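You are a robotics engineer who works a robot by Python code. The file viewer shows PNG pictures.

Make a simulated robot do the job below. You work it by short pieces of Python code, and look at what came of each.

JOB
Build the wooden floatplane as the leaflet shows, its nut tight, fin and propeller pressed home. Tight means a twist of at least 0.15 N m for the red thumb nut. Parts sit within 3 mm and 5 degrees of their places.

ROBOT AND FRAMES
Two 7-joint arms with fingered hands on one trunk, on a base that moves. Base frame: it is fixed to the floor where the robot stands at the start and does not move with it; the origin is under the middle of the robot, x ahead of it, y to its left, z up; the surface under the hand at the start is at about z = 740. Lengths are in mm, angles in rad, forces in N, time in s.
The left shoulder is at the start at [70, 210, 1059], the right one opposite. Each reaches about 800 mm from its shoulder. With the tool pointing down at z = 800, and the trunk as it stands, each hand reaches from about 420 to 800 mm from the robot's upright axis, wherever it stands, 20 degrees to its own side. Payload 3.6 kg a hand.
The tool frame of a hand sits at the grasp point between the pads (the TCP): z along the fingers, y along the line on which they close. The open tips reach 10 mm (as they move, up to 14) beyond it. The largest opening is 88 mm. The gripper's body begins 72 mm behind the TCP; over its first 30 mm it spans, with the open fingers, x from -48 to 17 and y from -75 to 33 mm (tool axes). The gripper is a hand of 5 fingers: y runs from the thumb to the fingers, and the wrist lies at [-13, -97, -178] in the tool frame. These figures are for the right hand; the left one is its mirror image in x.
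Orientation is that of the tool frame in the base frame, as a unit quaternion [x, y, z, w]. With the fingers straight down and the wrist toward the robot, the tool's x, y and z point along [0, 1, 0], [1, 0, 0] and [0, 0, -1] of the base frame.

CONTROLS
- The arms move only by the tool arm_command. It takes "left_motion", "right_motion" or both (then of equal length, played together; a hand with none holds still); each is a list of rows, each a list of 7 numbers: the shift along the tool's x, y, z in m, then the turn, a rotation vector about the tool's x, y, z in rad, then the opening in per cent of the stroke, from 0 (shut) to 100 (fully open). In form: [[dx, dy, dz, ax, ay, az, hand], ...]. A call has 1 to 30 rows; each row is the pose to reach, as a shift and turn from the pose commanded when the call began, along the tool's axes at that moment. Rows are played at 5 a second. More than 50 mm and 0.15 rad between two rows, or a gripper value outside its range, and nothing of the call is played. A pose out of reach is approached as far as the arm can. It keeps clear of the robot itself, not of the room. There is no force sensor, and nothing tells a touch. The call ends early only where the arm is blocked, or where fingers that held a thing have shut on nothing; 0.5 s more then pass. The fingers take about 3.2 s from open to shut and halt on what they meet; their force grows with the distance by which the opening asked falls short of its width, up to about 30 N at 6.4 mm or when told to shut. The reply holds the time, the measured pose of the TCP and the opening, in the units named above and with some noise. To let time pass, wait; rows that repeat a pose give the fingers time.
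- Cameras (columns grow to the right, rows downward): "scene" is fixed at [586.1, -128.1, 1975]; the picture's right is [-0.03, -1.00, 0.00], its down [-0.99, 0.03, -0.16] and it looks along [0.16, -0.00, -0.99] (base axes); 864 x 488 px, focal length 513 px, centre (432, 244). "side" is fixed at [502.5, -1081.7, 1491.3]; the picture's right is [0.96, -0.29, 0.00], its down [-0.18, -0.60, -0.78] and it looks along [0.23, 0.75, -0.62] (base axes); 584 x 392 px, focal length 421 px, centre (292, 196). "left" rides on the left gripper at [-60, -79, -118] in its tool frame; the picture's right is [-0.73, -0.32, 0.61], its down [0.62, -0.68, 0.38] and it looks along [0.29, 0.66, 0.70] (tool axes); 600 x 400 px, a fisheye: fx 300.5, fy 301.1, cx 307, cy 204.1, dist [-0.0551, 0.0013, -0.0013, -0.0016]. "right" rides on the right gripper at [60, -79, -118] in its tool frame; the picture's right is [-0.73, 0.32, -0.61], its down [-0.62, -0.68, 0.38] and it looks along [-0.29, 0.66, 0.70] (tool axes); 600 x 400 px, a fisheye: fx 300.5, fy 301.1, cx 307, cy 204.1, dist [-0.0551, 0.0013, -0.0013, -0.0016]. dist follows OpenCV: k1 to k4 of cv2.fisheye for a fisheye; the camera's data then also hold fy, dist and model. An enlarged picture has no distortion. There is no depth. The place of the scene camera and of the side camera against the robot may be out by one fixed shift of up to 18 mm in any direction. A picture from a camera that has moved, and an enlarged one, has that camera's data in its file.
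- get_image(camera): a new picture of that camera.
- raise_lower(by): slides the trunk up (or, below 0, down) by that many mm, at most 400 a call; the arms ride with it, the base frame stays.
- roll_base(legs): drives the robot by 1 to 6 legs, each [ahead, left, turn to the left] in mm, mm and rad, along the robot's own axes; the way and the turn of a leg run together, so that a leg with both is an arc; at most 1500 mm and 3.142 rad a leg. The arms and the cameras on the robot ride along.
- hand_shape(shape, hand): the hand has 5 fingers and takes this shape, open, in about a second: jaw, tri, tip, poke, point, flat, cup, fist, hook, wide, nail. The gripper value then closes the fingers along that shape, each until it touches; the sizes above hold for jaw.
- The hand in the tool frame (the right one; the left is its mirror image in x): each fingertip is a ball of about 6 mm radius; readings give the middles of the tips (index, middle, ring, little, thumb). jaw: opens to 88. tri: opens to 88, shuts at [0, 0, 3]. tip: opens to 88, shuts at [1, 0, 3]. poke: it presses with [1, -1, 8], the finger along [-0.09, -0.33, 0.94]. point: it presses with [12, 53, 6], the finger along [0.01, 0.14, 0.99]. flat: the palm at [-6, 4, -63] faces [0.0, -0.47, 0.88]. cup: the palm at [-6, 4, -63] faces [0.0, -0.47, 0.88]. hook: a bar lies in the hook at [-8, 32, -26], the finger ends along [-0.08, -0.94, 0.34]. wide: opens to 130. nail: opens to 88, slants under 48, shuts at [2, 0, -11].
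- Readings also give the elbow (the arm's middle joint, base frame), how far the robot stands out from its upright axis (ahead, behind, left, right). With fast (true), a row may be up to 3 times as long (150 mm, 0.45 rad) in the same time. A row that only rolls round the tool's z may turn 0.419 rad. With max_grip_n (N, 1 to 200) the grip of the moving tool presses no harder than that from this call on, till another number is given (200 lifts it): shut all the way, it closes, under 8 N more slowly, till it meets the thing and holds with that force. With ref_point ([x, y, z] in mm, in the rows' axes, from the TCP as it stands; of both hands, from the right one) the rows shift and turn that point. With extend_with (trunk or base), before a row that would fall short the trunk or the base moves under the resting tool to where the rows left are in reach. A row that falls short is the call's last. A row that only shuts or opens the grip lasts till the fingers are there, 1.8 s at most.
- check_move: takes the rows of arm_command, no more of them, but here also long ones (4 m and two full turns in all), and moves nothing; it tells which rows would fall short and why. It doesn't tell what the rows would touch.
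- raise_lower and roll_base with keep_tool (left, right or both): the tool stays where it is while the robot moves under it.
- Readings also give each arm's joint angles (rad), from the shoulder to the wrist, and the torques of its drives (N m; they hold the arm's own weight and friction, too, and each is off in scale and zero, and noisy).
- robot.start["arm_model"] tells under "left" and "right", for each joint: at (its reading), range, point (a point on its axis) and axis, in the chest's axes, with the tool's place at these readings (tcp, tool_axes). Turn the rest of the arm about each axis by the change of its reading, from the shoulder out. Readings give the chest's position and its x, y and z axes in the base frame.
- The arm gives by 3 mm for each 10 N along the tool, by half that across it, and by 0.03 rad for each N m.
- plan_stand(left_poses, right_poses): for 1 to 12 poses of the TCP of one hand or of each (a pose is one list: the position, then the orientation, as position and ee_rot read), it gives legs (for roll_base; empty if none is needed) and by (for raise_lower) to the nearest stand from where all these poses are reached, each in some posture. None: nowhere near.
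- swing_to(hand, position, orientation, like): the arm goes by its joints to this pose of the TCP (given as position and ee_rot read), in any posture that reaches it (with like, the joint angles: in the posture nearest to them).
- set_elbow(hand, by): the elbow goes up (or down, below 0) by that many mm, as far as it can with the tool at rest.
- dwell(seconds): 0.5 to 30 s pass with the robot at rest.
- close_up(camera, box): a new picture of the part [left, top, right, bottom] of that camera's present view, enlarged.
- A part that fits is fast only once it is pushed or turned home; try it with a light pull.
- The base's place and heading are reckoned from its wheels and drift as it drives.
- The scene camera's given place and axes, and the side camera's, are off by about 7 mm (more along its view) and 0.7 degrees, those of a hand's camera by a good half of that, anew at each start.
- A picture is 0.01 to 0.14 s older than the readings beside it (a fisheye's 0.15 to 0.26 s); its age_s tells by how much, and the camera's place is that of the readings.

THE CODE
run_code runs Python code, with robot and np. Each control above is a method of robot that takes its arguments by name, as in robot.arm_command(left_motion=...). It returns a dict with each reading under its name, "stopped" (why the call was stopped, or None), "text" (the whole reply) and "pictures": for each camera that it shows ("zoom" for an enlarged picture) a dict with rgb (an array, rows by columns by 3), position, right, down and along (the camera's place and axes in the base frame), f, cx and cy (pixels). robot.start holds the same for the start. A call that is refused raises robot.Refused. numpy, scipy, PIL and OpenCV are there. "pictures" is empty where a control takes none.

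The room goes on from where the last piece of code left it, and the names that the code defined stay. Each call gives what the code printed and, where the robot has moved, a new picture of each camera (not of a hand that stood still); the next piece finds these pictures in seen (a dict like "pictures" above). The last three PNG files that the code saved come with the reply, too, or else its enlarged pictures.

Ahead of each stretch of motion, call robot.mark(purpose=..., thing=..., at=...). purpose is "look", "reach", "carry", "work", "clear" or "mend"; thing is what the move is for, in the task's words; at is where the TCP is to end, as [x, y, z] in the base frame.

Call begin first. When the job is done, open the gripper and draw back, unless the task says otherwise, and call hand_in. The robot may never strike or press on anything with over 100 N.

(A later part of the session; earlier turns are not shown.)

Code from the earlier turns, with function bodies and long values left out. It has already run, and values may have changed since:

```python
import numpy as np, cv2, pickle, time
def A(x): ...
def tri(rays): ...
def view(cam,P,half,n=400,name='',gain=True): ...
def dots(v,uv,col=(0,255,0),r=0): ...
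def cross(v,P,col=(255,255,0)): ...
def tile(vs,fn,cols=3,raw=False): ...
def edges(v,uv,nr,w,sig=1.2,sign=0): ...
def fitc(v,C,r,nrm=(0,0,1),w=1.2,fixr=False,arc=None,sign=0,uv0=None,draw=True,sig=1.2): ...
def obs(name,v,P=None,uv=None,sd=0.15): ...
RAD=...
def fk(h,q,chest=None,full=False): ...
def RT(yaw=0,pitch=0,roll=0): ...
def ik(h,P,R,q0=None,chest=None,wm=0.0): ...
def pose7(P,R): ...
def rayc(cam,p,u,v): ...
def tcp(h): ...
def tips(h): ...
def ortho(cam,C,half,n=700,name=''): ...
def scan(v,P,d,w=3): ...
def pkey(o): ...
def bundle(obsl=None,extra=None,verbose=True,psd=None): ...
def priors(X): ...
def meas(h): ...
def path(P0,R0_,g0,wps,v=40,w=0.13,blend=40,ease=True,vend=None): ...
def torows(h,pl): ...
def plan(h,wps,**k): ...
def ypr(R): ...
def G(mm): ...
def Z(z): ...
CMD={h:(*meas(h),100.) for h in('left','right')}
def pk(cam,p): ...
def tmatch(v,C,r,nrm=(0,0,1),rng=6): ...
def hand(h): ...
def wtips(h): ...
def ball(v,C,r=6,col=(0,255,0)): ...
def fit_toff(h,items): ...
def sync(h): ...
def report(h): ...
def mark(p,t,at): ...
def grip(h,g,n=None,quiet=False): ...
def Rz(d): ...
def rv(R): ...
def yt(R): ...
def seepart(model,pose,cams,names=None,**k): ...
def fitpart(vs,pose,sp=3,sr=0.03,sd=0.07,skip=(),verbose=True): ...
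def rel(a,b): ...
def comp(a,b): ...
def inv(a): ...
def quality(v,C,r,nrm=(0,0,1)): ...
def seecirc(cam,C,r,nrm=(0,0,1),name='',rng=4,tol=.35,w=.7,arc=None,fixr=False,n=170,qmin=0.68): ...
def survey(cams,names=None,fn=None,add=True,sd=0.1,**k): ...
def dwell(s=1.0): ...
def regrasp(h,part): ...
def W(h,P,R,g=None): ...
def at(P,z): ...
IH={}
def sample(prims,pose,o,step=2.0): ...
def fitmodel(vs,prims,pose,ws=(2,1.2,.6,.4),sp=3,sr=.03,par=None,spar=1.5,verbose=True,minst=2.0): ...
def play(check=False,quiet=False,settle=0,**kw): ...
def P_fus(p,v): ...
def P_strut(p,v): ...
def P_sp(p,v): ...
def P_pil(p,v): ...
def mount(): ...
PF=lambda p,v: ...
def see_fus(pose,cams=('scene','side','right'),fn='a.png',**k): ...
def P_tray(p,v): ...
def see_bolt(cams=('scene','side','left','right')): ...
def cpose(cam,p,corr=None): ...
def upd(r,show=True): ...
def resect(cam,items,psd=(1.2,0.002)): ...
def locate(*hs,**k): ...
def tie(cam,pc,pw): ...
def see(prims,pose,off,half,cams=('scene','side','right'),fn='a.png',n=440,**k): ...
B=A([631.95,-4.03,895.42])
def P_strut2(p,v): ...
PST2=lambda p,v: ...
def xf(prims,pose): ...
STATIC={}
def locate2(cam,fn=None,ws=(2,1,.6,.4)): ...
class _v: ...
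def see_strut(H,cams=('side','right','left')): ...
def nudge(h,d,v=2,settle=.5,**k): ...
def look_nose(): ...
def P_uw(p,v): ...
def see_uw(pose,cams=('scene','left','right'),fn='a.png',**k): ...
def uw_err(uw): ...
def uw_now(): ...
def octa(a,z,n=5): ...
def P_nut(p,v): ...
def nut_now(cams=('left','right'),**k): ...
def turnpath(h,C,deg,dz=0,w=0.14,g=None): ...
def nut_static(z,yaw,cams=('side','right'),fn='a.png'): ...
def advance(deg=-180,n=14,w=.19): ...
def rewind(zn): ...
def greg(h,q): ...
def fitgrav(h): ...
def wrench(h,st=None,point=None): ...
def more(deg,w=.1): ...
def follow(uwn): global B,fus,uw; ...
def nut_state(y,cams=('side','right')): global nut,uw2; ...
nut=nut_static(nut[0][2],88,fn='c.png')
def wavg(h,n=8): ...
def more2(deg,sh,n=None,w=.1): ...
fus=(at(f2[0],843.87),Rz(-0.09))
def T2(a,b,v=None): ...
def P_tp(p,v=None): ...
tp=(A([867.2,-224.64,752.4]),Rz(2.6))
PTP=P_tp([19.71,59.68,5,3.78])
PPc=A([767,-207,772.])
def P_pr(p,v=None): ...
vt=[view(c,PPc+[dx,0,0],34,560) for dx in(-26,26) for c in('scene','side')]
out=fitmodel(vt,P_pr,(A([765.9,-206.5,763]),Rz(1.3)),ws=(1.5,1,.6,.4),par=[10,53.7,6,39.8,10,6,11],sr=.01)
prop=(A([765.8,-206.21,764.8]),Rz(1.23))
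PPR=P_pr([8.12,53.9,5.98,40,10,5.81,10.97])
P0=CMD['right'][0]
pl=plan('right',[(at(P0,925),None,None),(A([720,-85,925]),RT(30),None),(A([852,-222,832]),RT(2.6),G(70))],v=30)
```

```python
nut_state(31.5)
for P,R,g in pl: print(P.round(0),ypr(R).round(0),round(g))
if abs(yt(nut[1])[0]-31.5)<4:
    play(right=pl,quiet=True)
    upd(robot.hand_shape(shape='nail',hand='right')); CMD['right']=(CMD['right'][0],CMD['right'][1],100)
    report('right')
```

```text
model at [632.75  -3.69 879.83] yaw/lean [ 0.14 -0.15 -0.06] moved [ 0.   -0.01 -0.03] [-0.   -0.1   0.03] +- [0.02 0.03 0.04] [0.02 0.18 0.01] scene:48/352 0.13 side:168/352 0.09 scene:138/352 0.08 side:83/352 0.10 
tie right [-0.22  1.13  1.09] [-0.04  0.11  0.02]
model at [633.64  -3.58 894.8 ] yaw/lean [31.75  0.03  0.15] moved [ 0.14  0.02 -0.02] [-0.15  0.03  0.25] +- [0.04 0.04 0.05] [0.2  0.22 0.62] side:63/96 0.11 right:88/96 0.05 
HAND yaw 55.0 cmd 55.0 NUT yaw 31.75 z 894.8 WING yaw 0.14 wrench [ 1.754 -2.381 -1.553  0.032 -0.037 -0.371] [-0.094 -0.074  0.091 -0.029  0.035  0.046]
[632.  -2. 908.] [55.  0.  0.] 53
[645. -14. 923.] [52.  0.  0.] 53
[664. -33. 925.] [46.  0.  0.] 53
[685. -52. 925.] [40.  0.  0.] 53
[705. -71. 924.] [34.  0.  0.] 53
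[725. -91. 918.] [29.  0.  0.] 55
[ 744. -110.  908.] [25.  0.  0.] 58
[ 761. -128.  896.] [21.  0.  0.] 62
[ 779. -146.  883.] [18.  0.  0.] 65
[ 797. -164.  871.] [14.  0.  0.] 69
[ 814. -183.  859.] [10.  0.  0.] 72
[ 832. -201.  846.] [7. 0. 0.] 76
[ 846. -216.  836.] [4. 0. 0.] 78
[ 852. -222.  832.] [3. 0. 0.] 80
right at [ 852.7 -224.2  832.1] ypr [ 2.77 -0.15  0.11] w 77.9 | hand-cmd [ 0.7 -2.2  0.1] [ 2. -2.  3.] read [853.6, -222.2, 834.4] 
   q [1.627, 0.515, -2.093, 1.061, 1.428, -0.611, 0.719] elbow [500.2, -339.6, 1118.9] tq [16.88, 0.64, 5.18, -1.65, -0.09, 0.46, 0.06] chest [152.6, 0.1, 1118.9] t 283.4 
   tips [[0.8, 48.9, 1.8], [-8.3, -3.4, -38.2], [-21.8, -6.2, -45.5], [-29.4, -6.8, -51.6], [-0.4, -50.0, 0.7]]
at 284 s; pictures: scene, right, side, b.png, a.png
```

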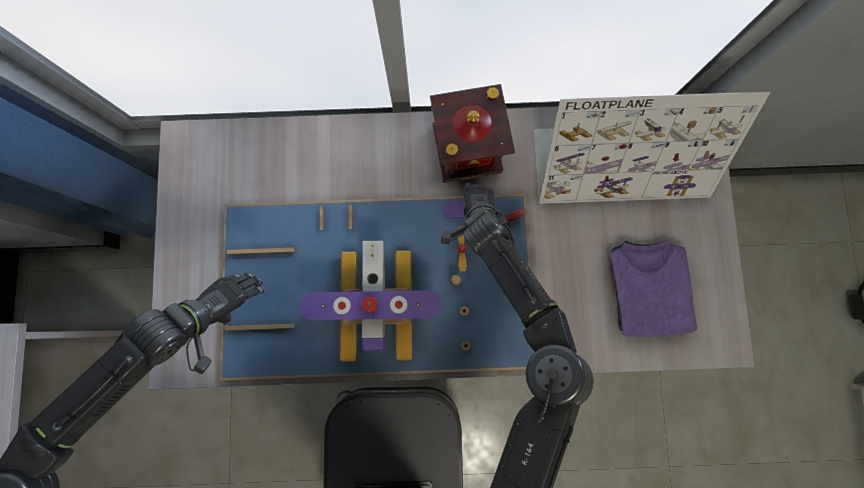

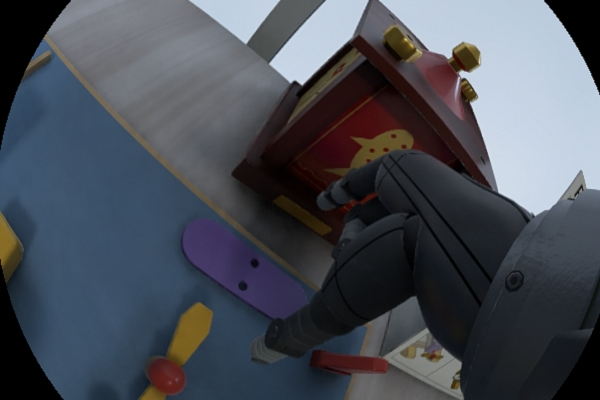

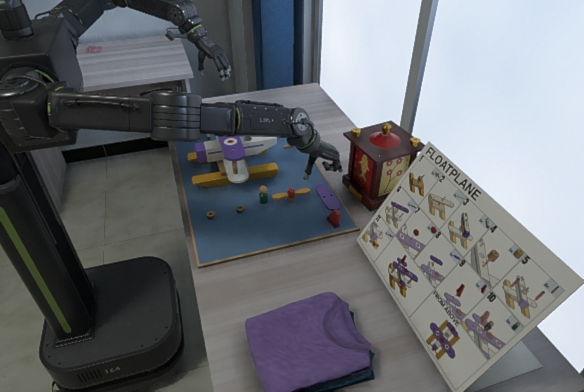

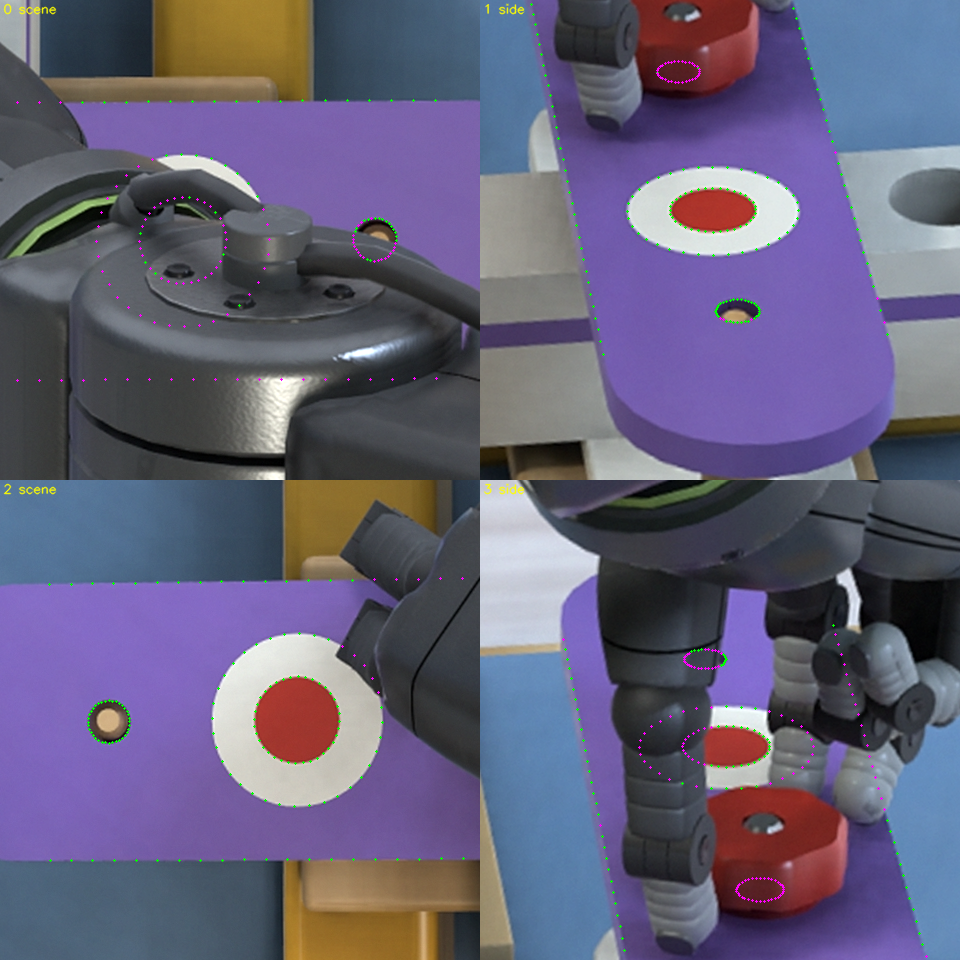

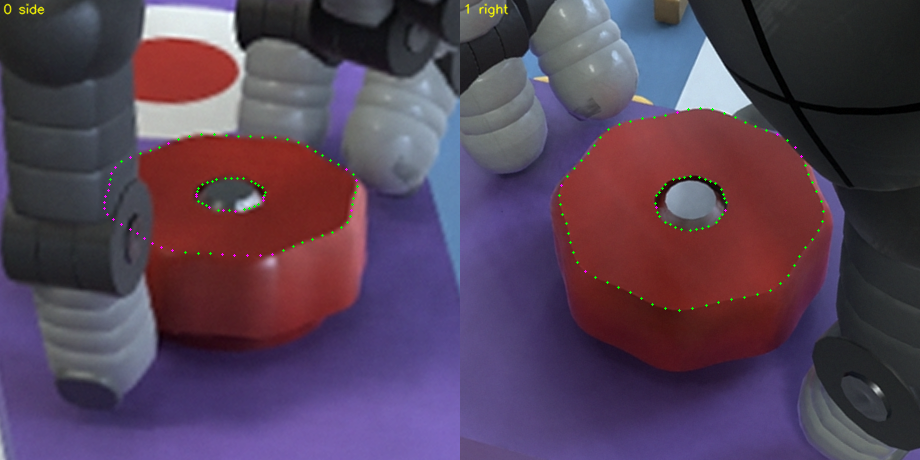

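```python
STATIC['tp']=(PTP,tp); RAD.pop('tp1',None); RAD.pop('tp2',None)
locate2('right'); report('right')
pl=plan('right',[(A([866.5,-224.6,800]),None,G(60)),(A([866.5,-224.6,768]),None,G(48))],v=10)
play(right=pl,settle=.5)
locate2('right'); report('right')
Pt=hand('right')[0]
vs=[view('side',Pt+Z(5),55,600),view('right',Pt+Z(0),55,600),view('left',Pt+Z(5),55,600)]
tw=wtips('right'); print(np.round(tw,1))
for v in vs:
    for t in (tw[0],tw[4]): ball(v,t)
tile(vs,'a.png',3)
```

```text
tie right [ 1.28  1.23 -0.15] [-0.04  0.09 -0.17]
right at [ 853.7 -223.3  831.8] ypr [ 2.6  -0.06  0.07] w 77.9 | hand-cmd [ 1.7 -1.3 -0.2] [ 1. -1.  0.] read [853.6, -222.2, 834.4] 
   q [1.627, 0.515, -2.093, 1.061, 1.428, -0.611, 0.719] elbow [500.2, -339.6, 1118.9] tq [16.88, 0.64, 5.18, -1.65, -0.09, 0.46, 0.06] chest [152.6, 0.1, 1118.9] t 283.4 
   tips [[0.8, 48.9, 1.8], [-8.3, -3.4, -38.2], [-21.8, -6.2, -45.5], [-29.4, -6.8, -51.6], [-0.4, -50.0, 0.7]]
right at [ 869.1 -228.4  767.5] ypr [ 2.65 -0.17  0.07] w 48.1 | hand-cmd [ 2.6 -3.8 -0.5] [ 1. -3.  1.] read [868.9, -224.3, 769.0] 
   q [1.426, 0.398, -2.011, 0.763, 1.51, -0.531, 0.527] elbow [507.4, -305.8, 1065.1] tq [17.59, 1.5, 4.02, -1.54, -0.03, 0.5, 0.11] chest [152.6, 0.2, 1118.9] t 291.8 
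   tips [[-0.1, 30.5, -11.9], [-7.3, -3.0, -40.4], [-20.6, -6.0, -46.9], [-29.4, -6.8, -51.6], [-0.2, -31.4, -11.3]]
tie right [0.46 0.49 0.09] [0.41 0.31 0.28]
right at [ 869.1 -226.6  766.8] ypr [2.93 0.12 0.5 ] w 48.1 | hand-cmd [ 2.6 -2.  -1.2] [9. 3. 6.] read [868.9, -224.3, 769.0] 
   q [1.426, 0.398, -2.011, 0.763, 1.51, -0.531, 0.527] elbow [507.4, -305.8, 1065.1] tq [17.59, 1.5, 4.02, -1.54, -0.03, 0.5, 0.11] chest [152.6, 0.2, 1118.9] t 291.8 
   tips [[-0.1, 30.5, -11.9], [-7.3, -3.0, -40.4], [-20.6, -6.0, -46.9], [-29.4, -6.8, -51.6], [-0.2, -31.4, -11.3]]
[[ 899.6 -225.3  778.6]
 [ 866.6 -234.4  807.1]
 [ 864.3 -247.9  813.5]
 [ 864.  -256.8  818.1]
 [ 837.8 -228.5  778.1]]
at 292 s; pictures: scene, right, side, a.png
```

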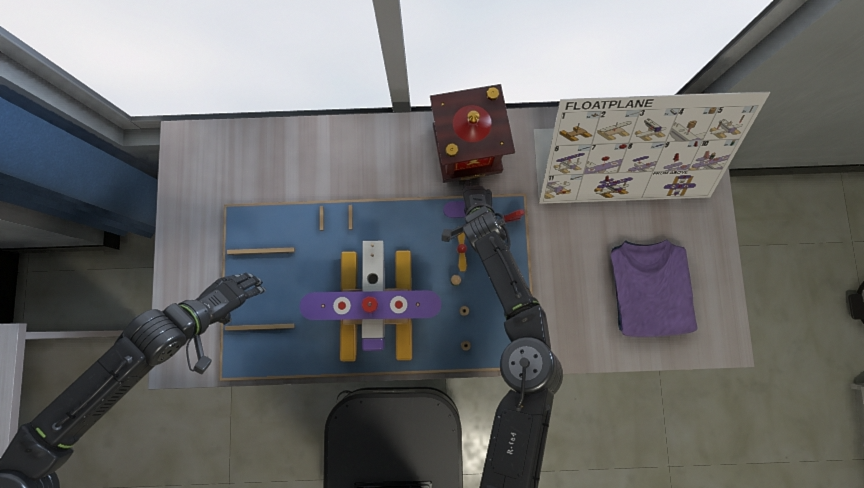

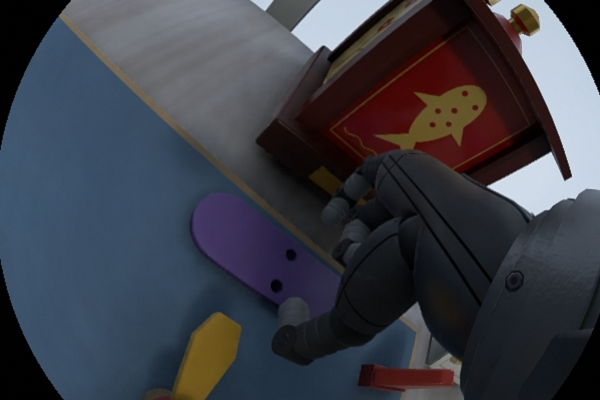

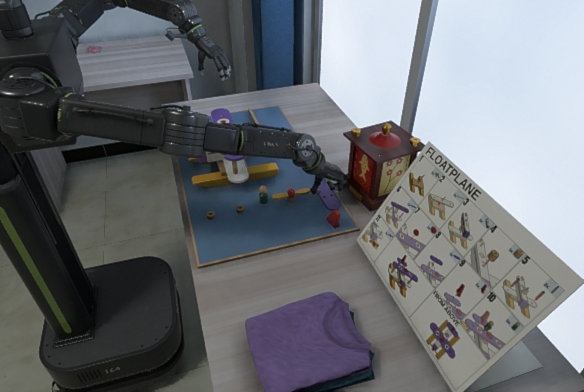

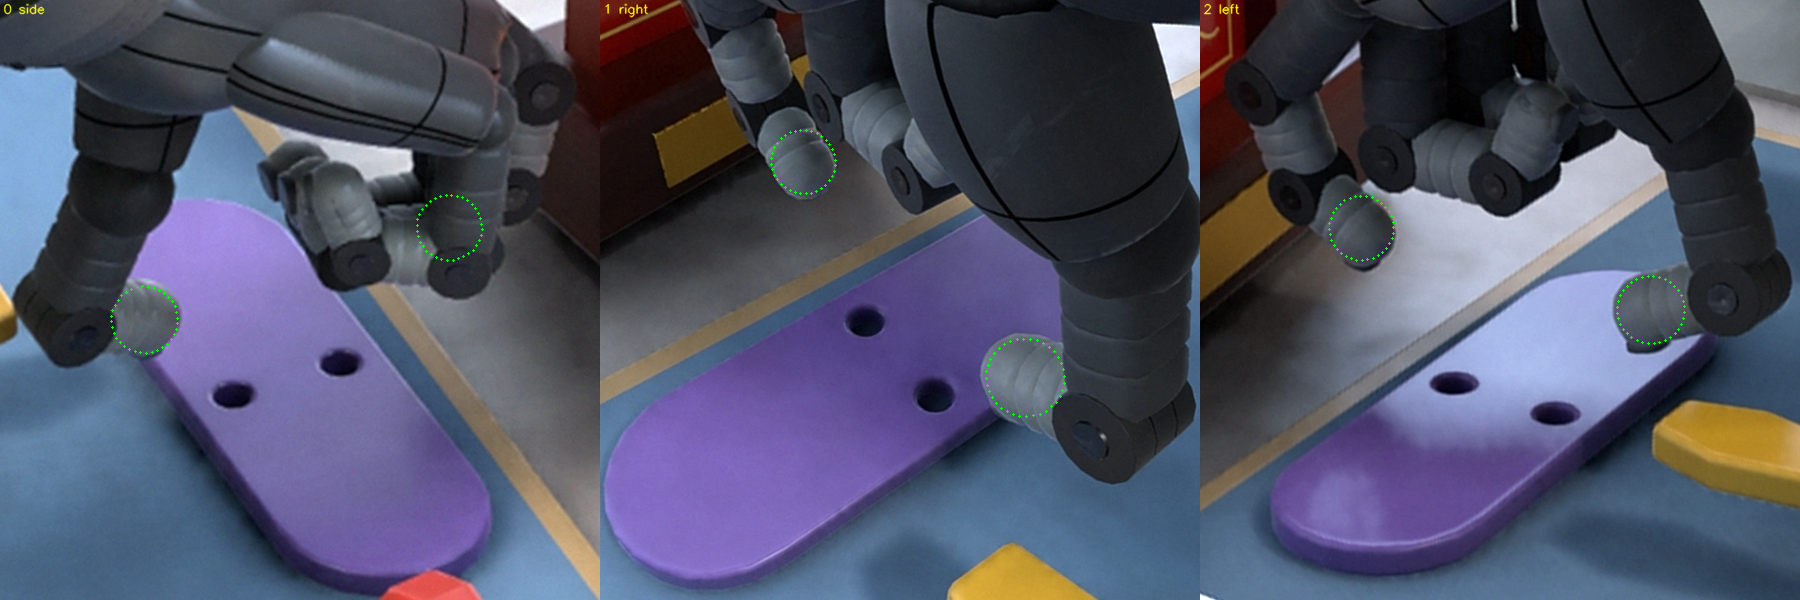

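```python
print(tri([vs[1].ray(493,438),vs[2].ray(520,298)]))
P0=CMD['right'][0]
pl=plan('right',[(P0+[-1.6,2.3,-9],None,None),(P0+[-1.6,2.3,-20.5],None,None)],v=6)
play(right=pl,settle=.5,quiet=True)
locate2('right'); report('right'); print(wrench('right')[0])
Pt=hand('right')[0]
vs=[view('side',Pt+[-10,0,5],50,600),view('right',Pt+[-10,0,5],50,600),view('left',Pt+[-10,0,5],50,600)]
tw=wtips('right'); print(np.round(tw,1),(tw[0]+tw[4])/2)
for v in vs:
    for t in (tw[0],tw[4]): ball(v,t)
tile(vs,'a.png',3)
```

```text
(array([ 821.223, -225.154,  786.625]), array([0.299, 0.299]))
tie right [-1.12  0.35 -0.27] [-0.07 -0.03 -0.13]
right at [ 866.4 -223.4  746.4] ypr [ 2.52 -0.15  0.02] w 48.1 | hand-cmd [ 1.5 -1.1 -1.1] [ 0. -3. -1.] read [865.2, -222.2, 750.2] 
   q [1.4, 0.365, -2.063, 0.721, 1.553, -0.483, 0.525] elbow [511.7, -298.1, 1052.9] tq [17.77, 1.11, 3.48, -1.53, -0.1, 0.55, 0.12] chest [152.6, 0.2, 1118.8] t 293.9 
   tips [[-0.1, 30.5, -11.9], [-7.3, -3.0, -40.4], [-20.6, -6.0, -46.9], [-29.4, -6.8, -51.6], [-0.2, -31.4, -11.3]]
[ 0.041  0.399 -0.076 -0.104 -0.056 -0.074]
[[ 896.8 -222.2  758.4]
 [ 863.6 -230.9  786.8]
 [ 861.2 -244.3  793.3]
 [ 860.8 -253.1  798. ]
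 [ 835.  -225.   757.6]] [ 865.924 -223.622  757.995]
at 294 s; pictures: scene, right, side, a.png
```

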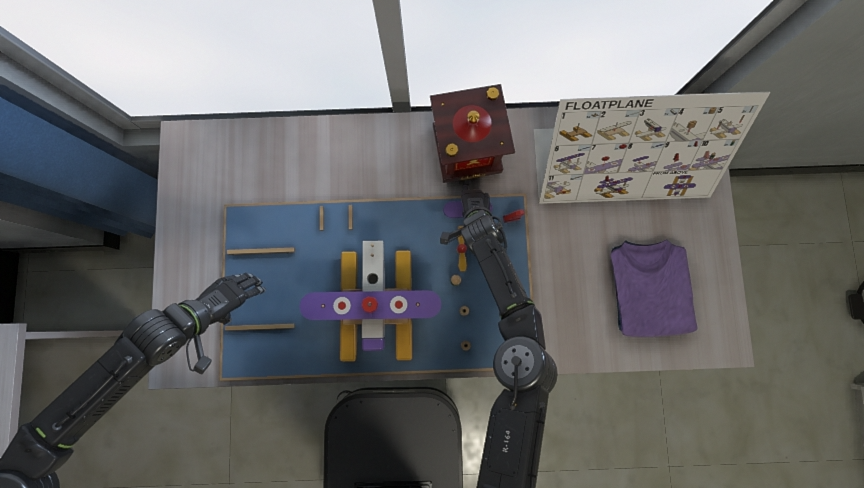

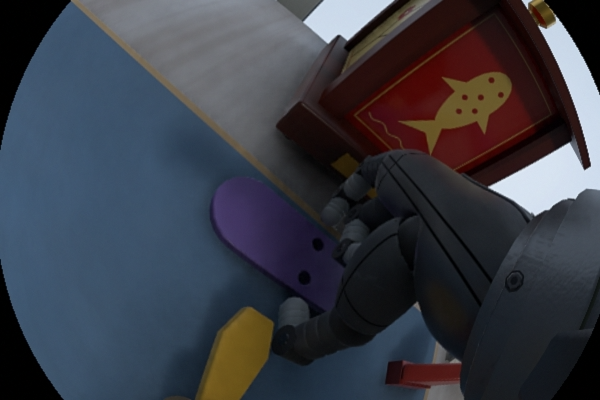

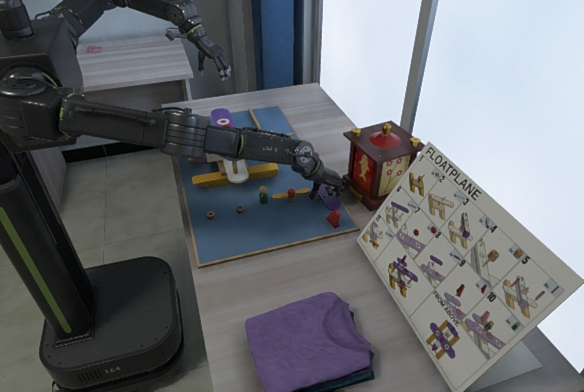

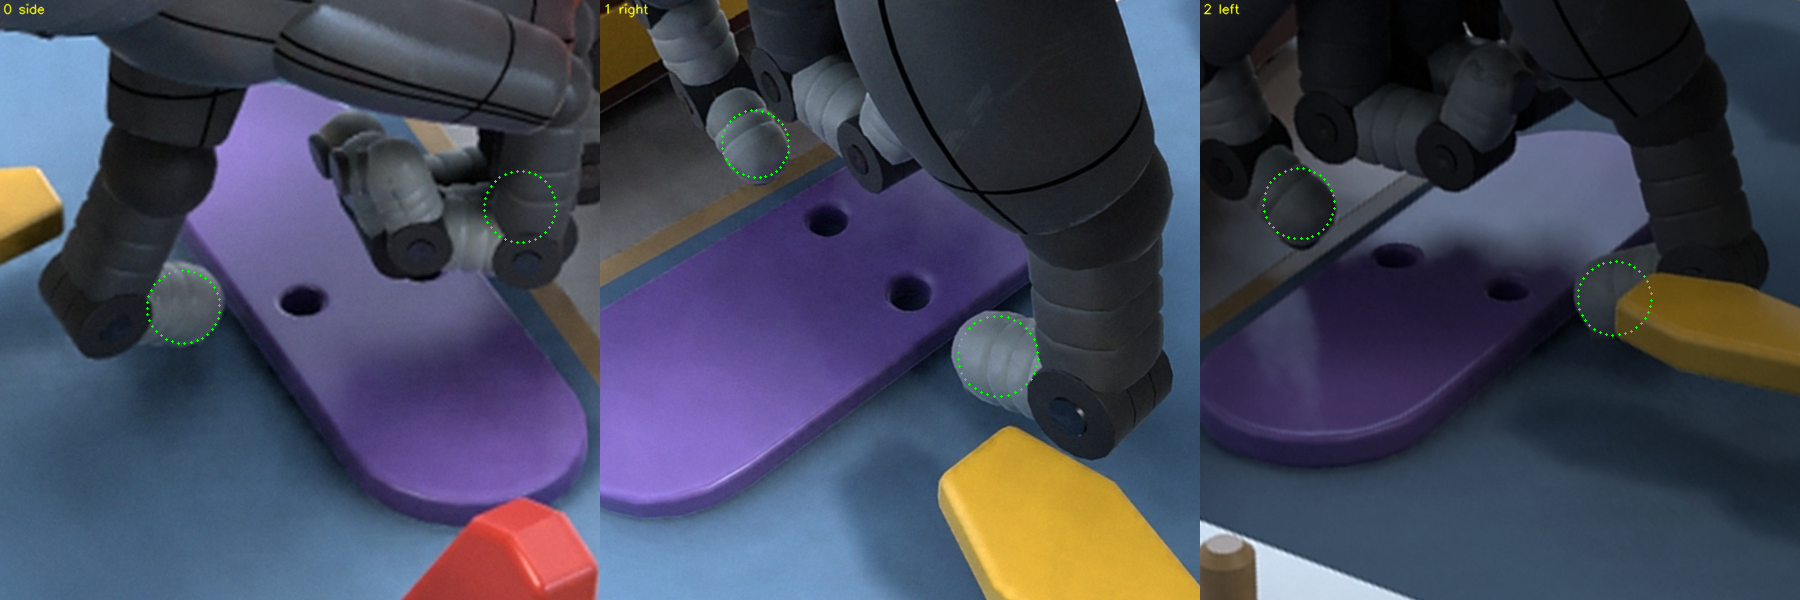

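```python
nudge('right',[.7,-.6,-4.3],v=2.2,settle=0,quiet=True)
w=wrench('right')[0]; print(w); report('right')
```

```text
[ 1.081  0.276 -1.915  0.026  0.081  0.076]
right at [ 868.9 -224.   742.8] ypr [ 2.65 -0.19  0.28] w 48.1 | hand-cmd [ 3.3 -1.1 -0.4] [ 5. -3.  1.] read [868.3, -222.7, 745.2] 
   q [1.381, 0.351, -2.044, 0.681, 1.573, -0.483, 0.485] elbow [511.1, -288.4, 1048.2] tq [16.07, 0.9, 3.6, -1.74, -0.01, 0.5, 0.05] chest [152.5, 0.3, 1118.8] t 294.8 
   tips [[-0.1, 30.5, -11.9], [-7.3, -3.0, -40.4], [-20.6, -6.0, -46.9], [-29.4, -6.8, -51.6], [-0.2, -31.4, -11.3]]
at 295 s; pictures: scene, right, side
```

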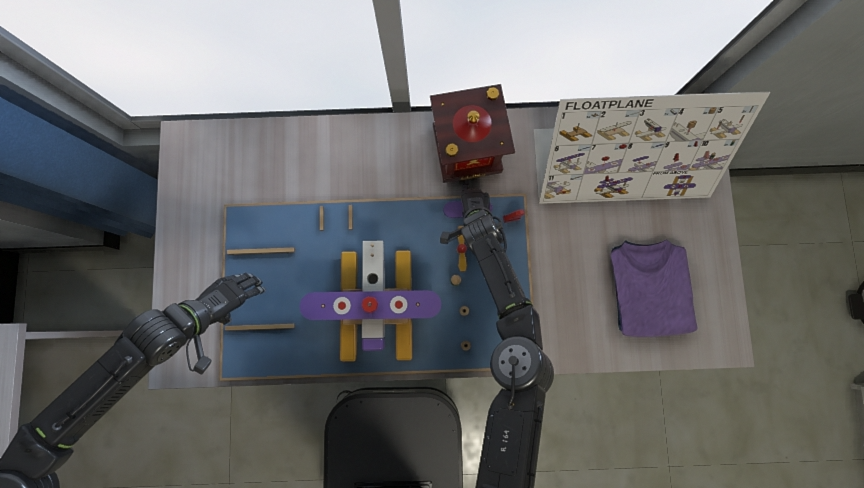

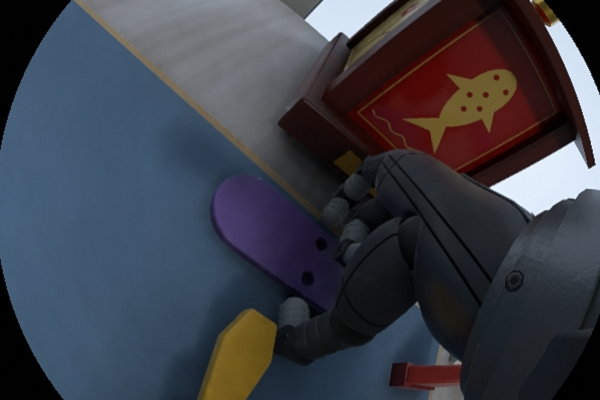

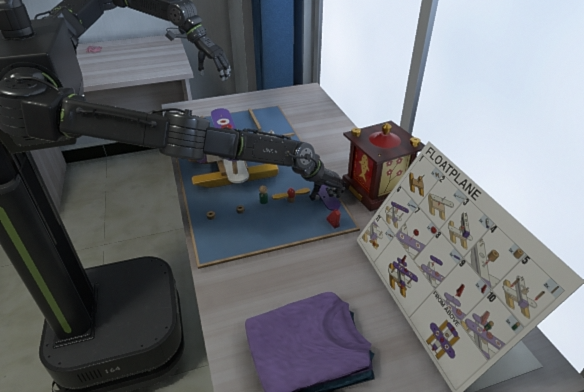

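```python
grip('right',0,5)
STATIC.pop('tp')
locate2('right'); print(wrench('right')[0])
def see_tp(pose,cams=('side','right','left'),fn='a.png',**k):
    vs=[view(c,pose[0],66,600) for c in cams]
    out=fitmodel(vs,lambda p,v:PTP,pose,**k); tile(vs,fn,3 if len(cams)==3 else 2); return out
tp2=see_tp(tp,ws=(3,2,1.2,.6,.4),sr=.05)
print(np.round(wtips('right')[[0,4]],1))
```

```text
right at [ 868.8 -224.7  741. ] ypr [ 2.6  -0.15  0.09] w 36.2 | hand-cmd [ 3.2 -1.8 -2.2] [ 2. -2. -0.] read [867.7, -223.3, 743.9] 
   q [1.379, 0.349, -2.044, 0.679, 1.573, -0.482, 0.487] elbow [510.2, -288.4, 1046.8] tq [16.79, 0.91, 3.42, -1.71, 0.06, 0.3, 0.05] chest [152.5, 0.3, 1118.8] t 296.2 
   tips [[0.7, 23.1, -10.7], [-6.3, -3.4, -45.3], [-20.7, -5.9, -50.1], [-30.7, -7.3, -56.3], [1.4, -25.2, -11.3]]
tie right [ 0.45 -0.27 -0.81] [-0.09 -0.03 -0.08]
[-1.271  0.051  0.103  0.02   0.093  0.056]
model at [ 866.88 -224.95  752.66] yaw/lean [ 2.53  0.87 -0.27] moved [-0.32 -0.31  0.26] [ 0.27  0.88 -0.07] +- [0.04 0.05 0.04] [0.07 0.1  0.08] side:90/180 0.16 right:84/180 0.14 left:77/180 0.12 
[[ 892.2 -223.5  751.1]
 [ 843.9 -224.9  751.5]]
at 296 s; pictures: scene, right, side, a.png
```

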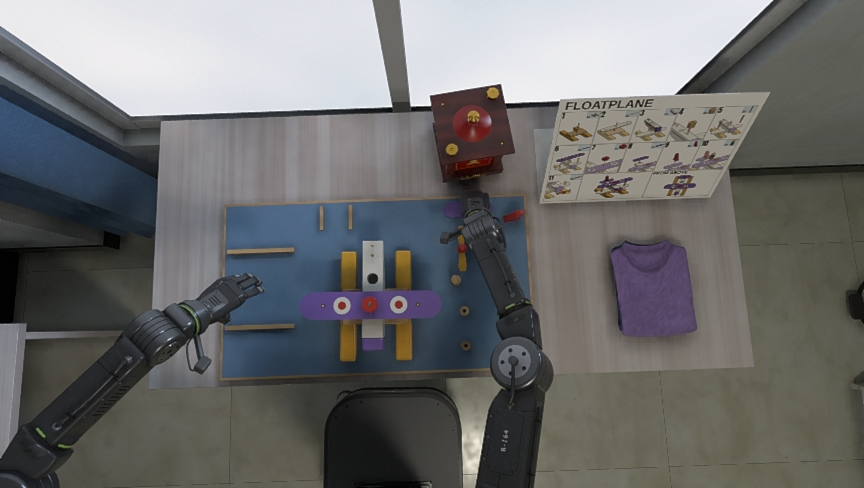

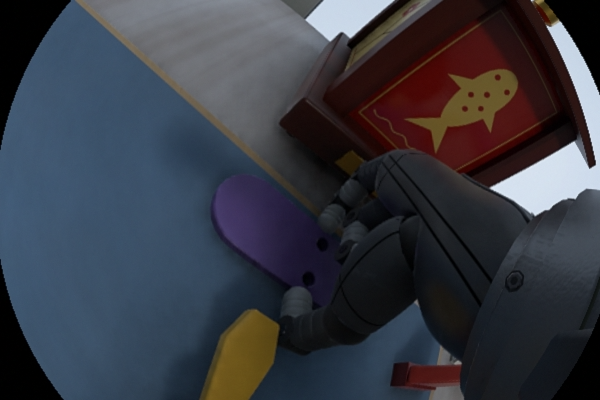

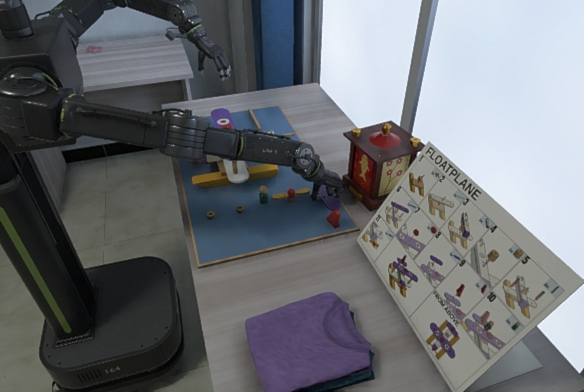

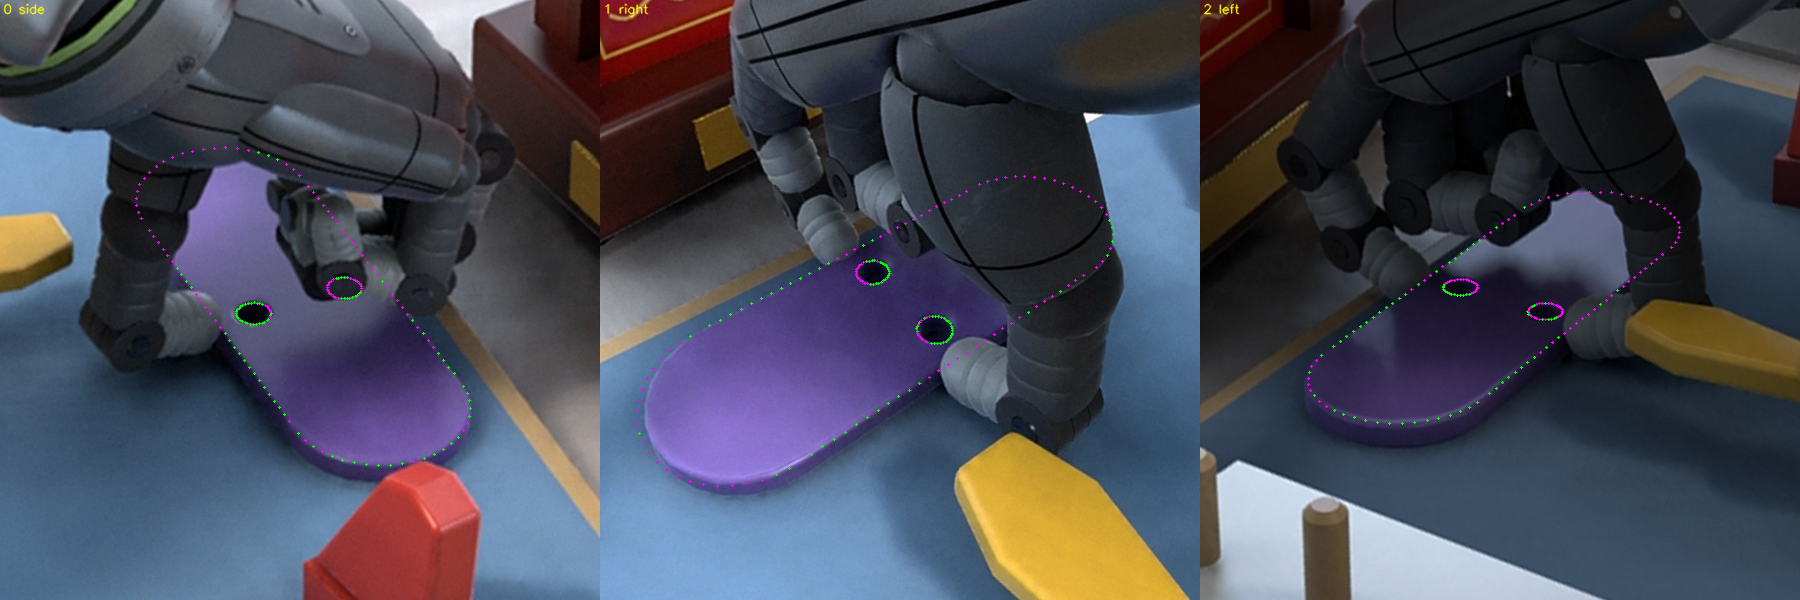

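```python
TPT=comp(fus,(A([120,0,5.6]),np.eye(3)))
mark('carry','tailplane',TPT[0]-Z(11))
P0=CMD['right'][0]
play(right=plan('right',[(P0+[1,-1,40],None,None)],v=8),settle=.5)
locate2('right')
tp2=see_tp((tp2[0]+[1,-1,40],tp2[1]),ws=(4,3,2,1.2,.6,.4),sr=.1)
```

```text
right at [ 870.1 -224.6  782.3] ypr [ 2.59 -0.03  0.12] w 34.2 | hand-cmd [ 3.5 -0.7 -0.9] [ 2. -0. -0.] read [868.4, -222.9, 786.6] 
   q [1.482, 0.417, -2.054, 0.829, 1.51, -0.543, 0.574] elbow [505.0, -308.3, 1081.3] tq [17.21, 1.21, 4.35, -1.76, -0.02, 0.51, 0.09] chest [153.8, 0.7, 1119.3] t 298.6 
   tips [[1.0, 21.4, -10.8], [-6.2, -1.7, -48.0], [-20.7, -4.7, -52.8], [-31.6, -6.7, -58.4], [0.1, -25.1, -10.8]]
tie right [ 0.09  0.1  -1.21] [-0.32  0.09 -0.17]
model at [ 866.53 -225.42  792.07] yaw/lean [ 3.84 -4.57  0.63] moved [-1.35  0.53 -0.58] [-0.94 -5.45  1.26] +- [0.04 0.06 0.04] [0.08 0.13 0.08] side:79/180 0.13 right:61/180 0.18 left:63/180 0.12
at 299 s; pictures: scene, right, side, a.png
```

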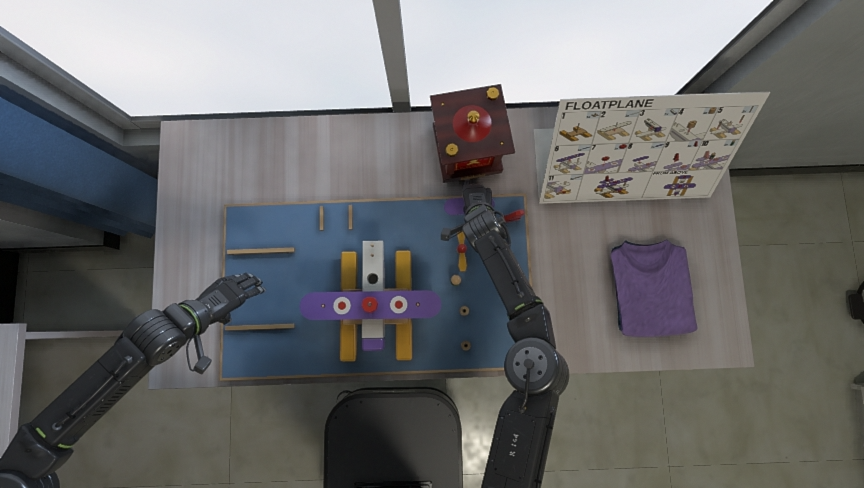

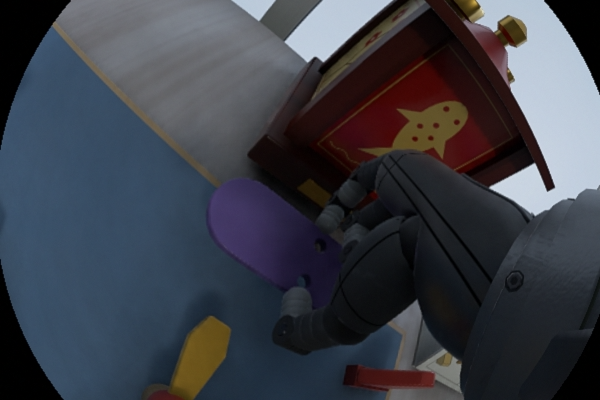

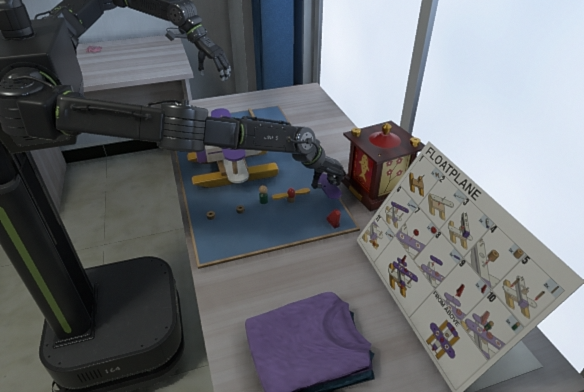

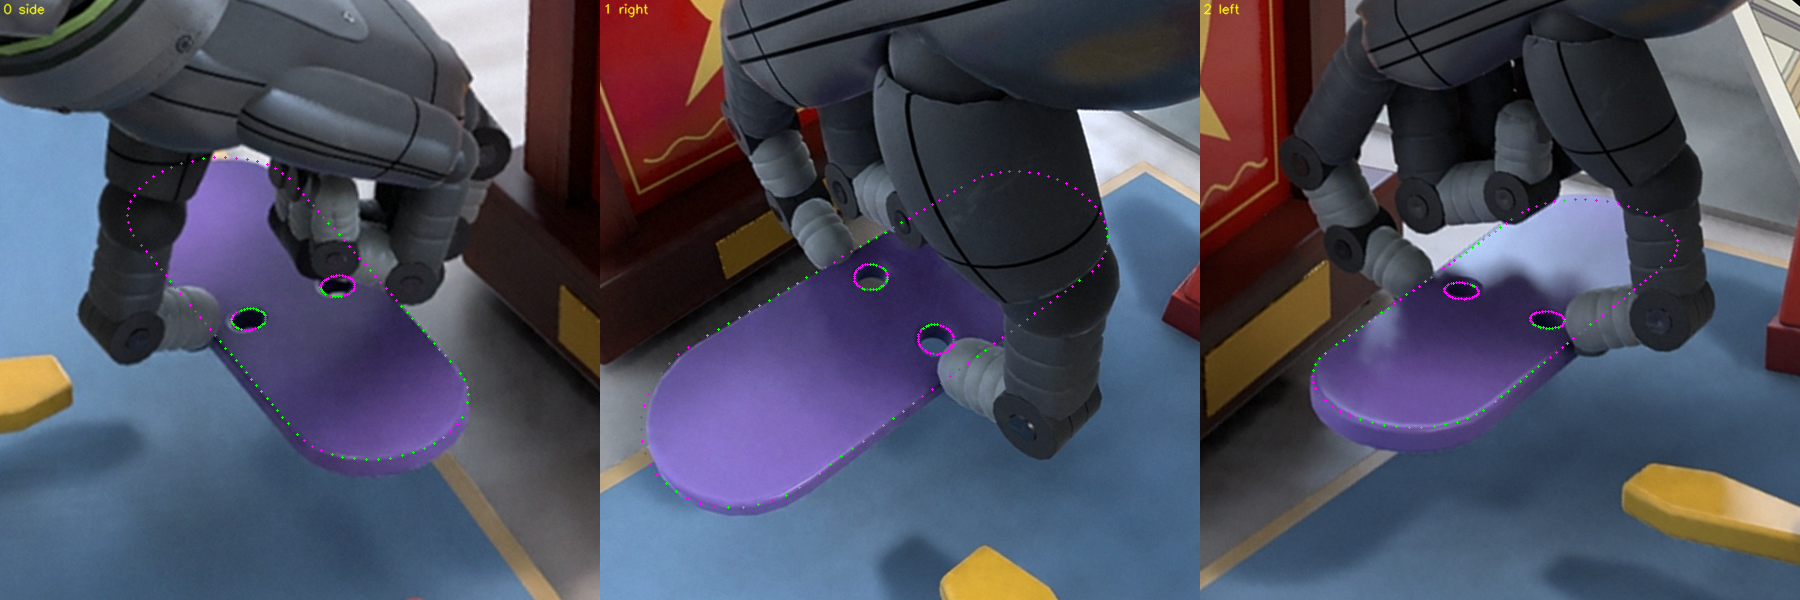

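```python
regrasp('right',tp2); print(IH['right'])
Rt=Rz(-0.09)
wp=[W('right',A([848,-195,872]),Rz(2)),W('right',at(TPT[0],886)+[6,-14,0],Rt),W('right',at(TPT[0],876),Rt)]
print(wp[0])
pl=plan('right',wp,v=20)
for P,R,g in pl: print(P.round(0),ypr(R).round(1),g)
play(right=pl,check=True)
```

```text
(array([  0.1  ,  -3.328, -10.795]), array([[ 0.024,  1.   ,  0.011],
       [ 0.996, -0.023, -0.081],
       [-0.08 ,  0.013, -0.997]]))
(array([ 850.448, -194.954,  860.972]), array([[-0.011,  0.997, -0.081],
       [ 1.   ,  0.011,  0.01 ],
       [ 0.011, -0.081, -0.997]]), None)
[ 868. -222.  791.] [ 2.2  0.6 -0.1] 0.0
[ 863. -215.  808.] [1.8 1.6 0.1] 0.0
[ 859. -209.  825.] [1.5 2.6 0.3] 0.0
[ 854. -200.  841.] [1.  3.6 0.5] 0.0
[ 848. -188.  854.] [0.6 4.6 0.6] 0.0
[ 840. -173.  861.] [0.4 4.6 0.6] 0.0
[ 831. -157.  864.] [0.2 4.6 0.6] 0.0
[ 823. -140.  865.] [0.  4.6 0.6] 0.0
[ 815. -123.  867.] [-0.2  4.6  0.6] 0.0
[ 806. -106.  868.] [-0.4  4.6  0.6] 0.0
[798. -89. 869.] [-0.6  4.6  0.6] 0.0
[790. -73. 871.] [-0.8  4.6  0.6] 0.0
[781. -56. 872.] [-1.   4.6  0.6] 0.0
[773. -39. 873.] [-1.2  4.6  0.6] 0.0
[765. -22. 873.] [-1.4  4.6  0.6] 0.0
[759.  -9. 869.] [-1.4  4.6  0.6] 0.0
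[757.  -4. 865.] [-1.4  4.6  0.6] 0.0
17 rows: every row is in reach
right fingertips at the last pose, as now bent (base frame): [[777.0, -2.0, 879.0], [756.0, -11.0, 918.0], [753.0, -25.0, 923.0], [752.0, -35.0, 928.0], [730.0, -3.0, 883.0]]
at 299 s; pictures: scene, side
```

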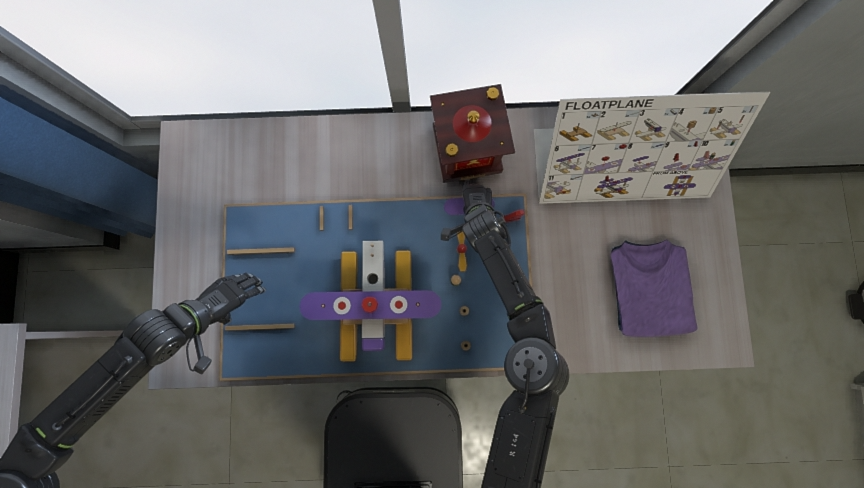

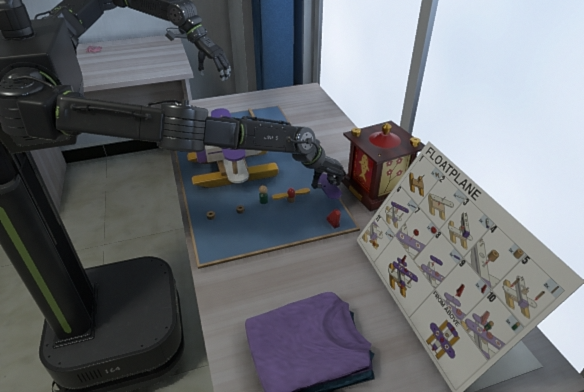

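```python
play(right=pl,settle=.6)
f2=see_fus(fus,cams=('scene','side'),fn='b.png')
locate2('right'); locate2('left')
tp2=see_tp(comp(hand('right')[:2],IH['right']),cams=('scene','side','right','left'),ws=(4,3,2,1.2,.6,.4),sr=.1)
print(TPT[0])
```

```text
right at [753.1  -3.7 869.1] ypr [-1.42  4.64  1.07] w 33.9 | hand-cmd [-3.5  0.5  4.2] [ 8.  0. -0.] read [753.9, -3.1, 872.0] 
   q [1.772, 0.206, -2.066, 1.421, 1.239, -0.979, 1.44] elbow [520.8, -246.9, 1164.6] tq [16.13, 1.23, 5.76, -1.61, -0.3, 0.21, 0.08] chest [154.2, 1.2, 1118.7] t 303.9 
   tips [[0.3, 22.9, -10.0], [-6.2, -1.7, -48.0], [-20.7, -4.7, -52.8], [-31.6, -6.7, -58.4], [1.2, -24.6, -10.8]]
model at [634.05  -3.92 843.84] yaw/lean [ 0.06  0.08 -0.08] moved [-0.1   0.09 -0.03] [0.08 0.08 0.11] +- [0.04 0.06 0.05] [0.1  0.04 0.05] scene:27/320 0.07 side:38/340 0.05 scene:10/320 0.22 side:76/340 0.13 
tie right [ 0.38 -0.34 -0.24] [0.04 0.   0.11]
tie left [ 1.08 -1.22 -1.39] [-0.03  0.    0.01]
model at [752.8   -4.88 877.43] yaw/lean [-1.24 -0.88  0.33] moved [ 1.62 -1.04 -2.45] [-0.8  -0.9  -1.25] +- [0.03 0.04 0.04] [0.07 0.12 0.06] scene:64/180 0.11 side:70/180 0.16 right:62/180 0.14 left:63/180 0.11 
[754.147  -4.114 849.47 ]
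at 304 s; pictures: scene, right, side, b.png, a.png
```

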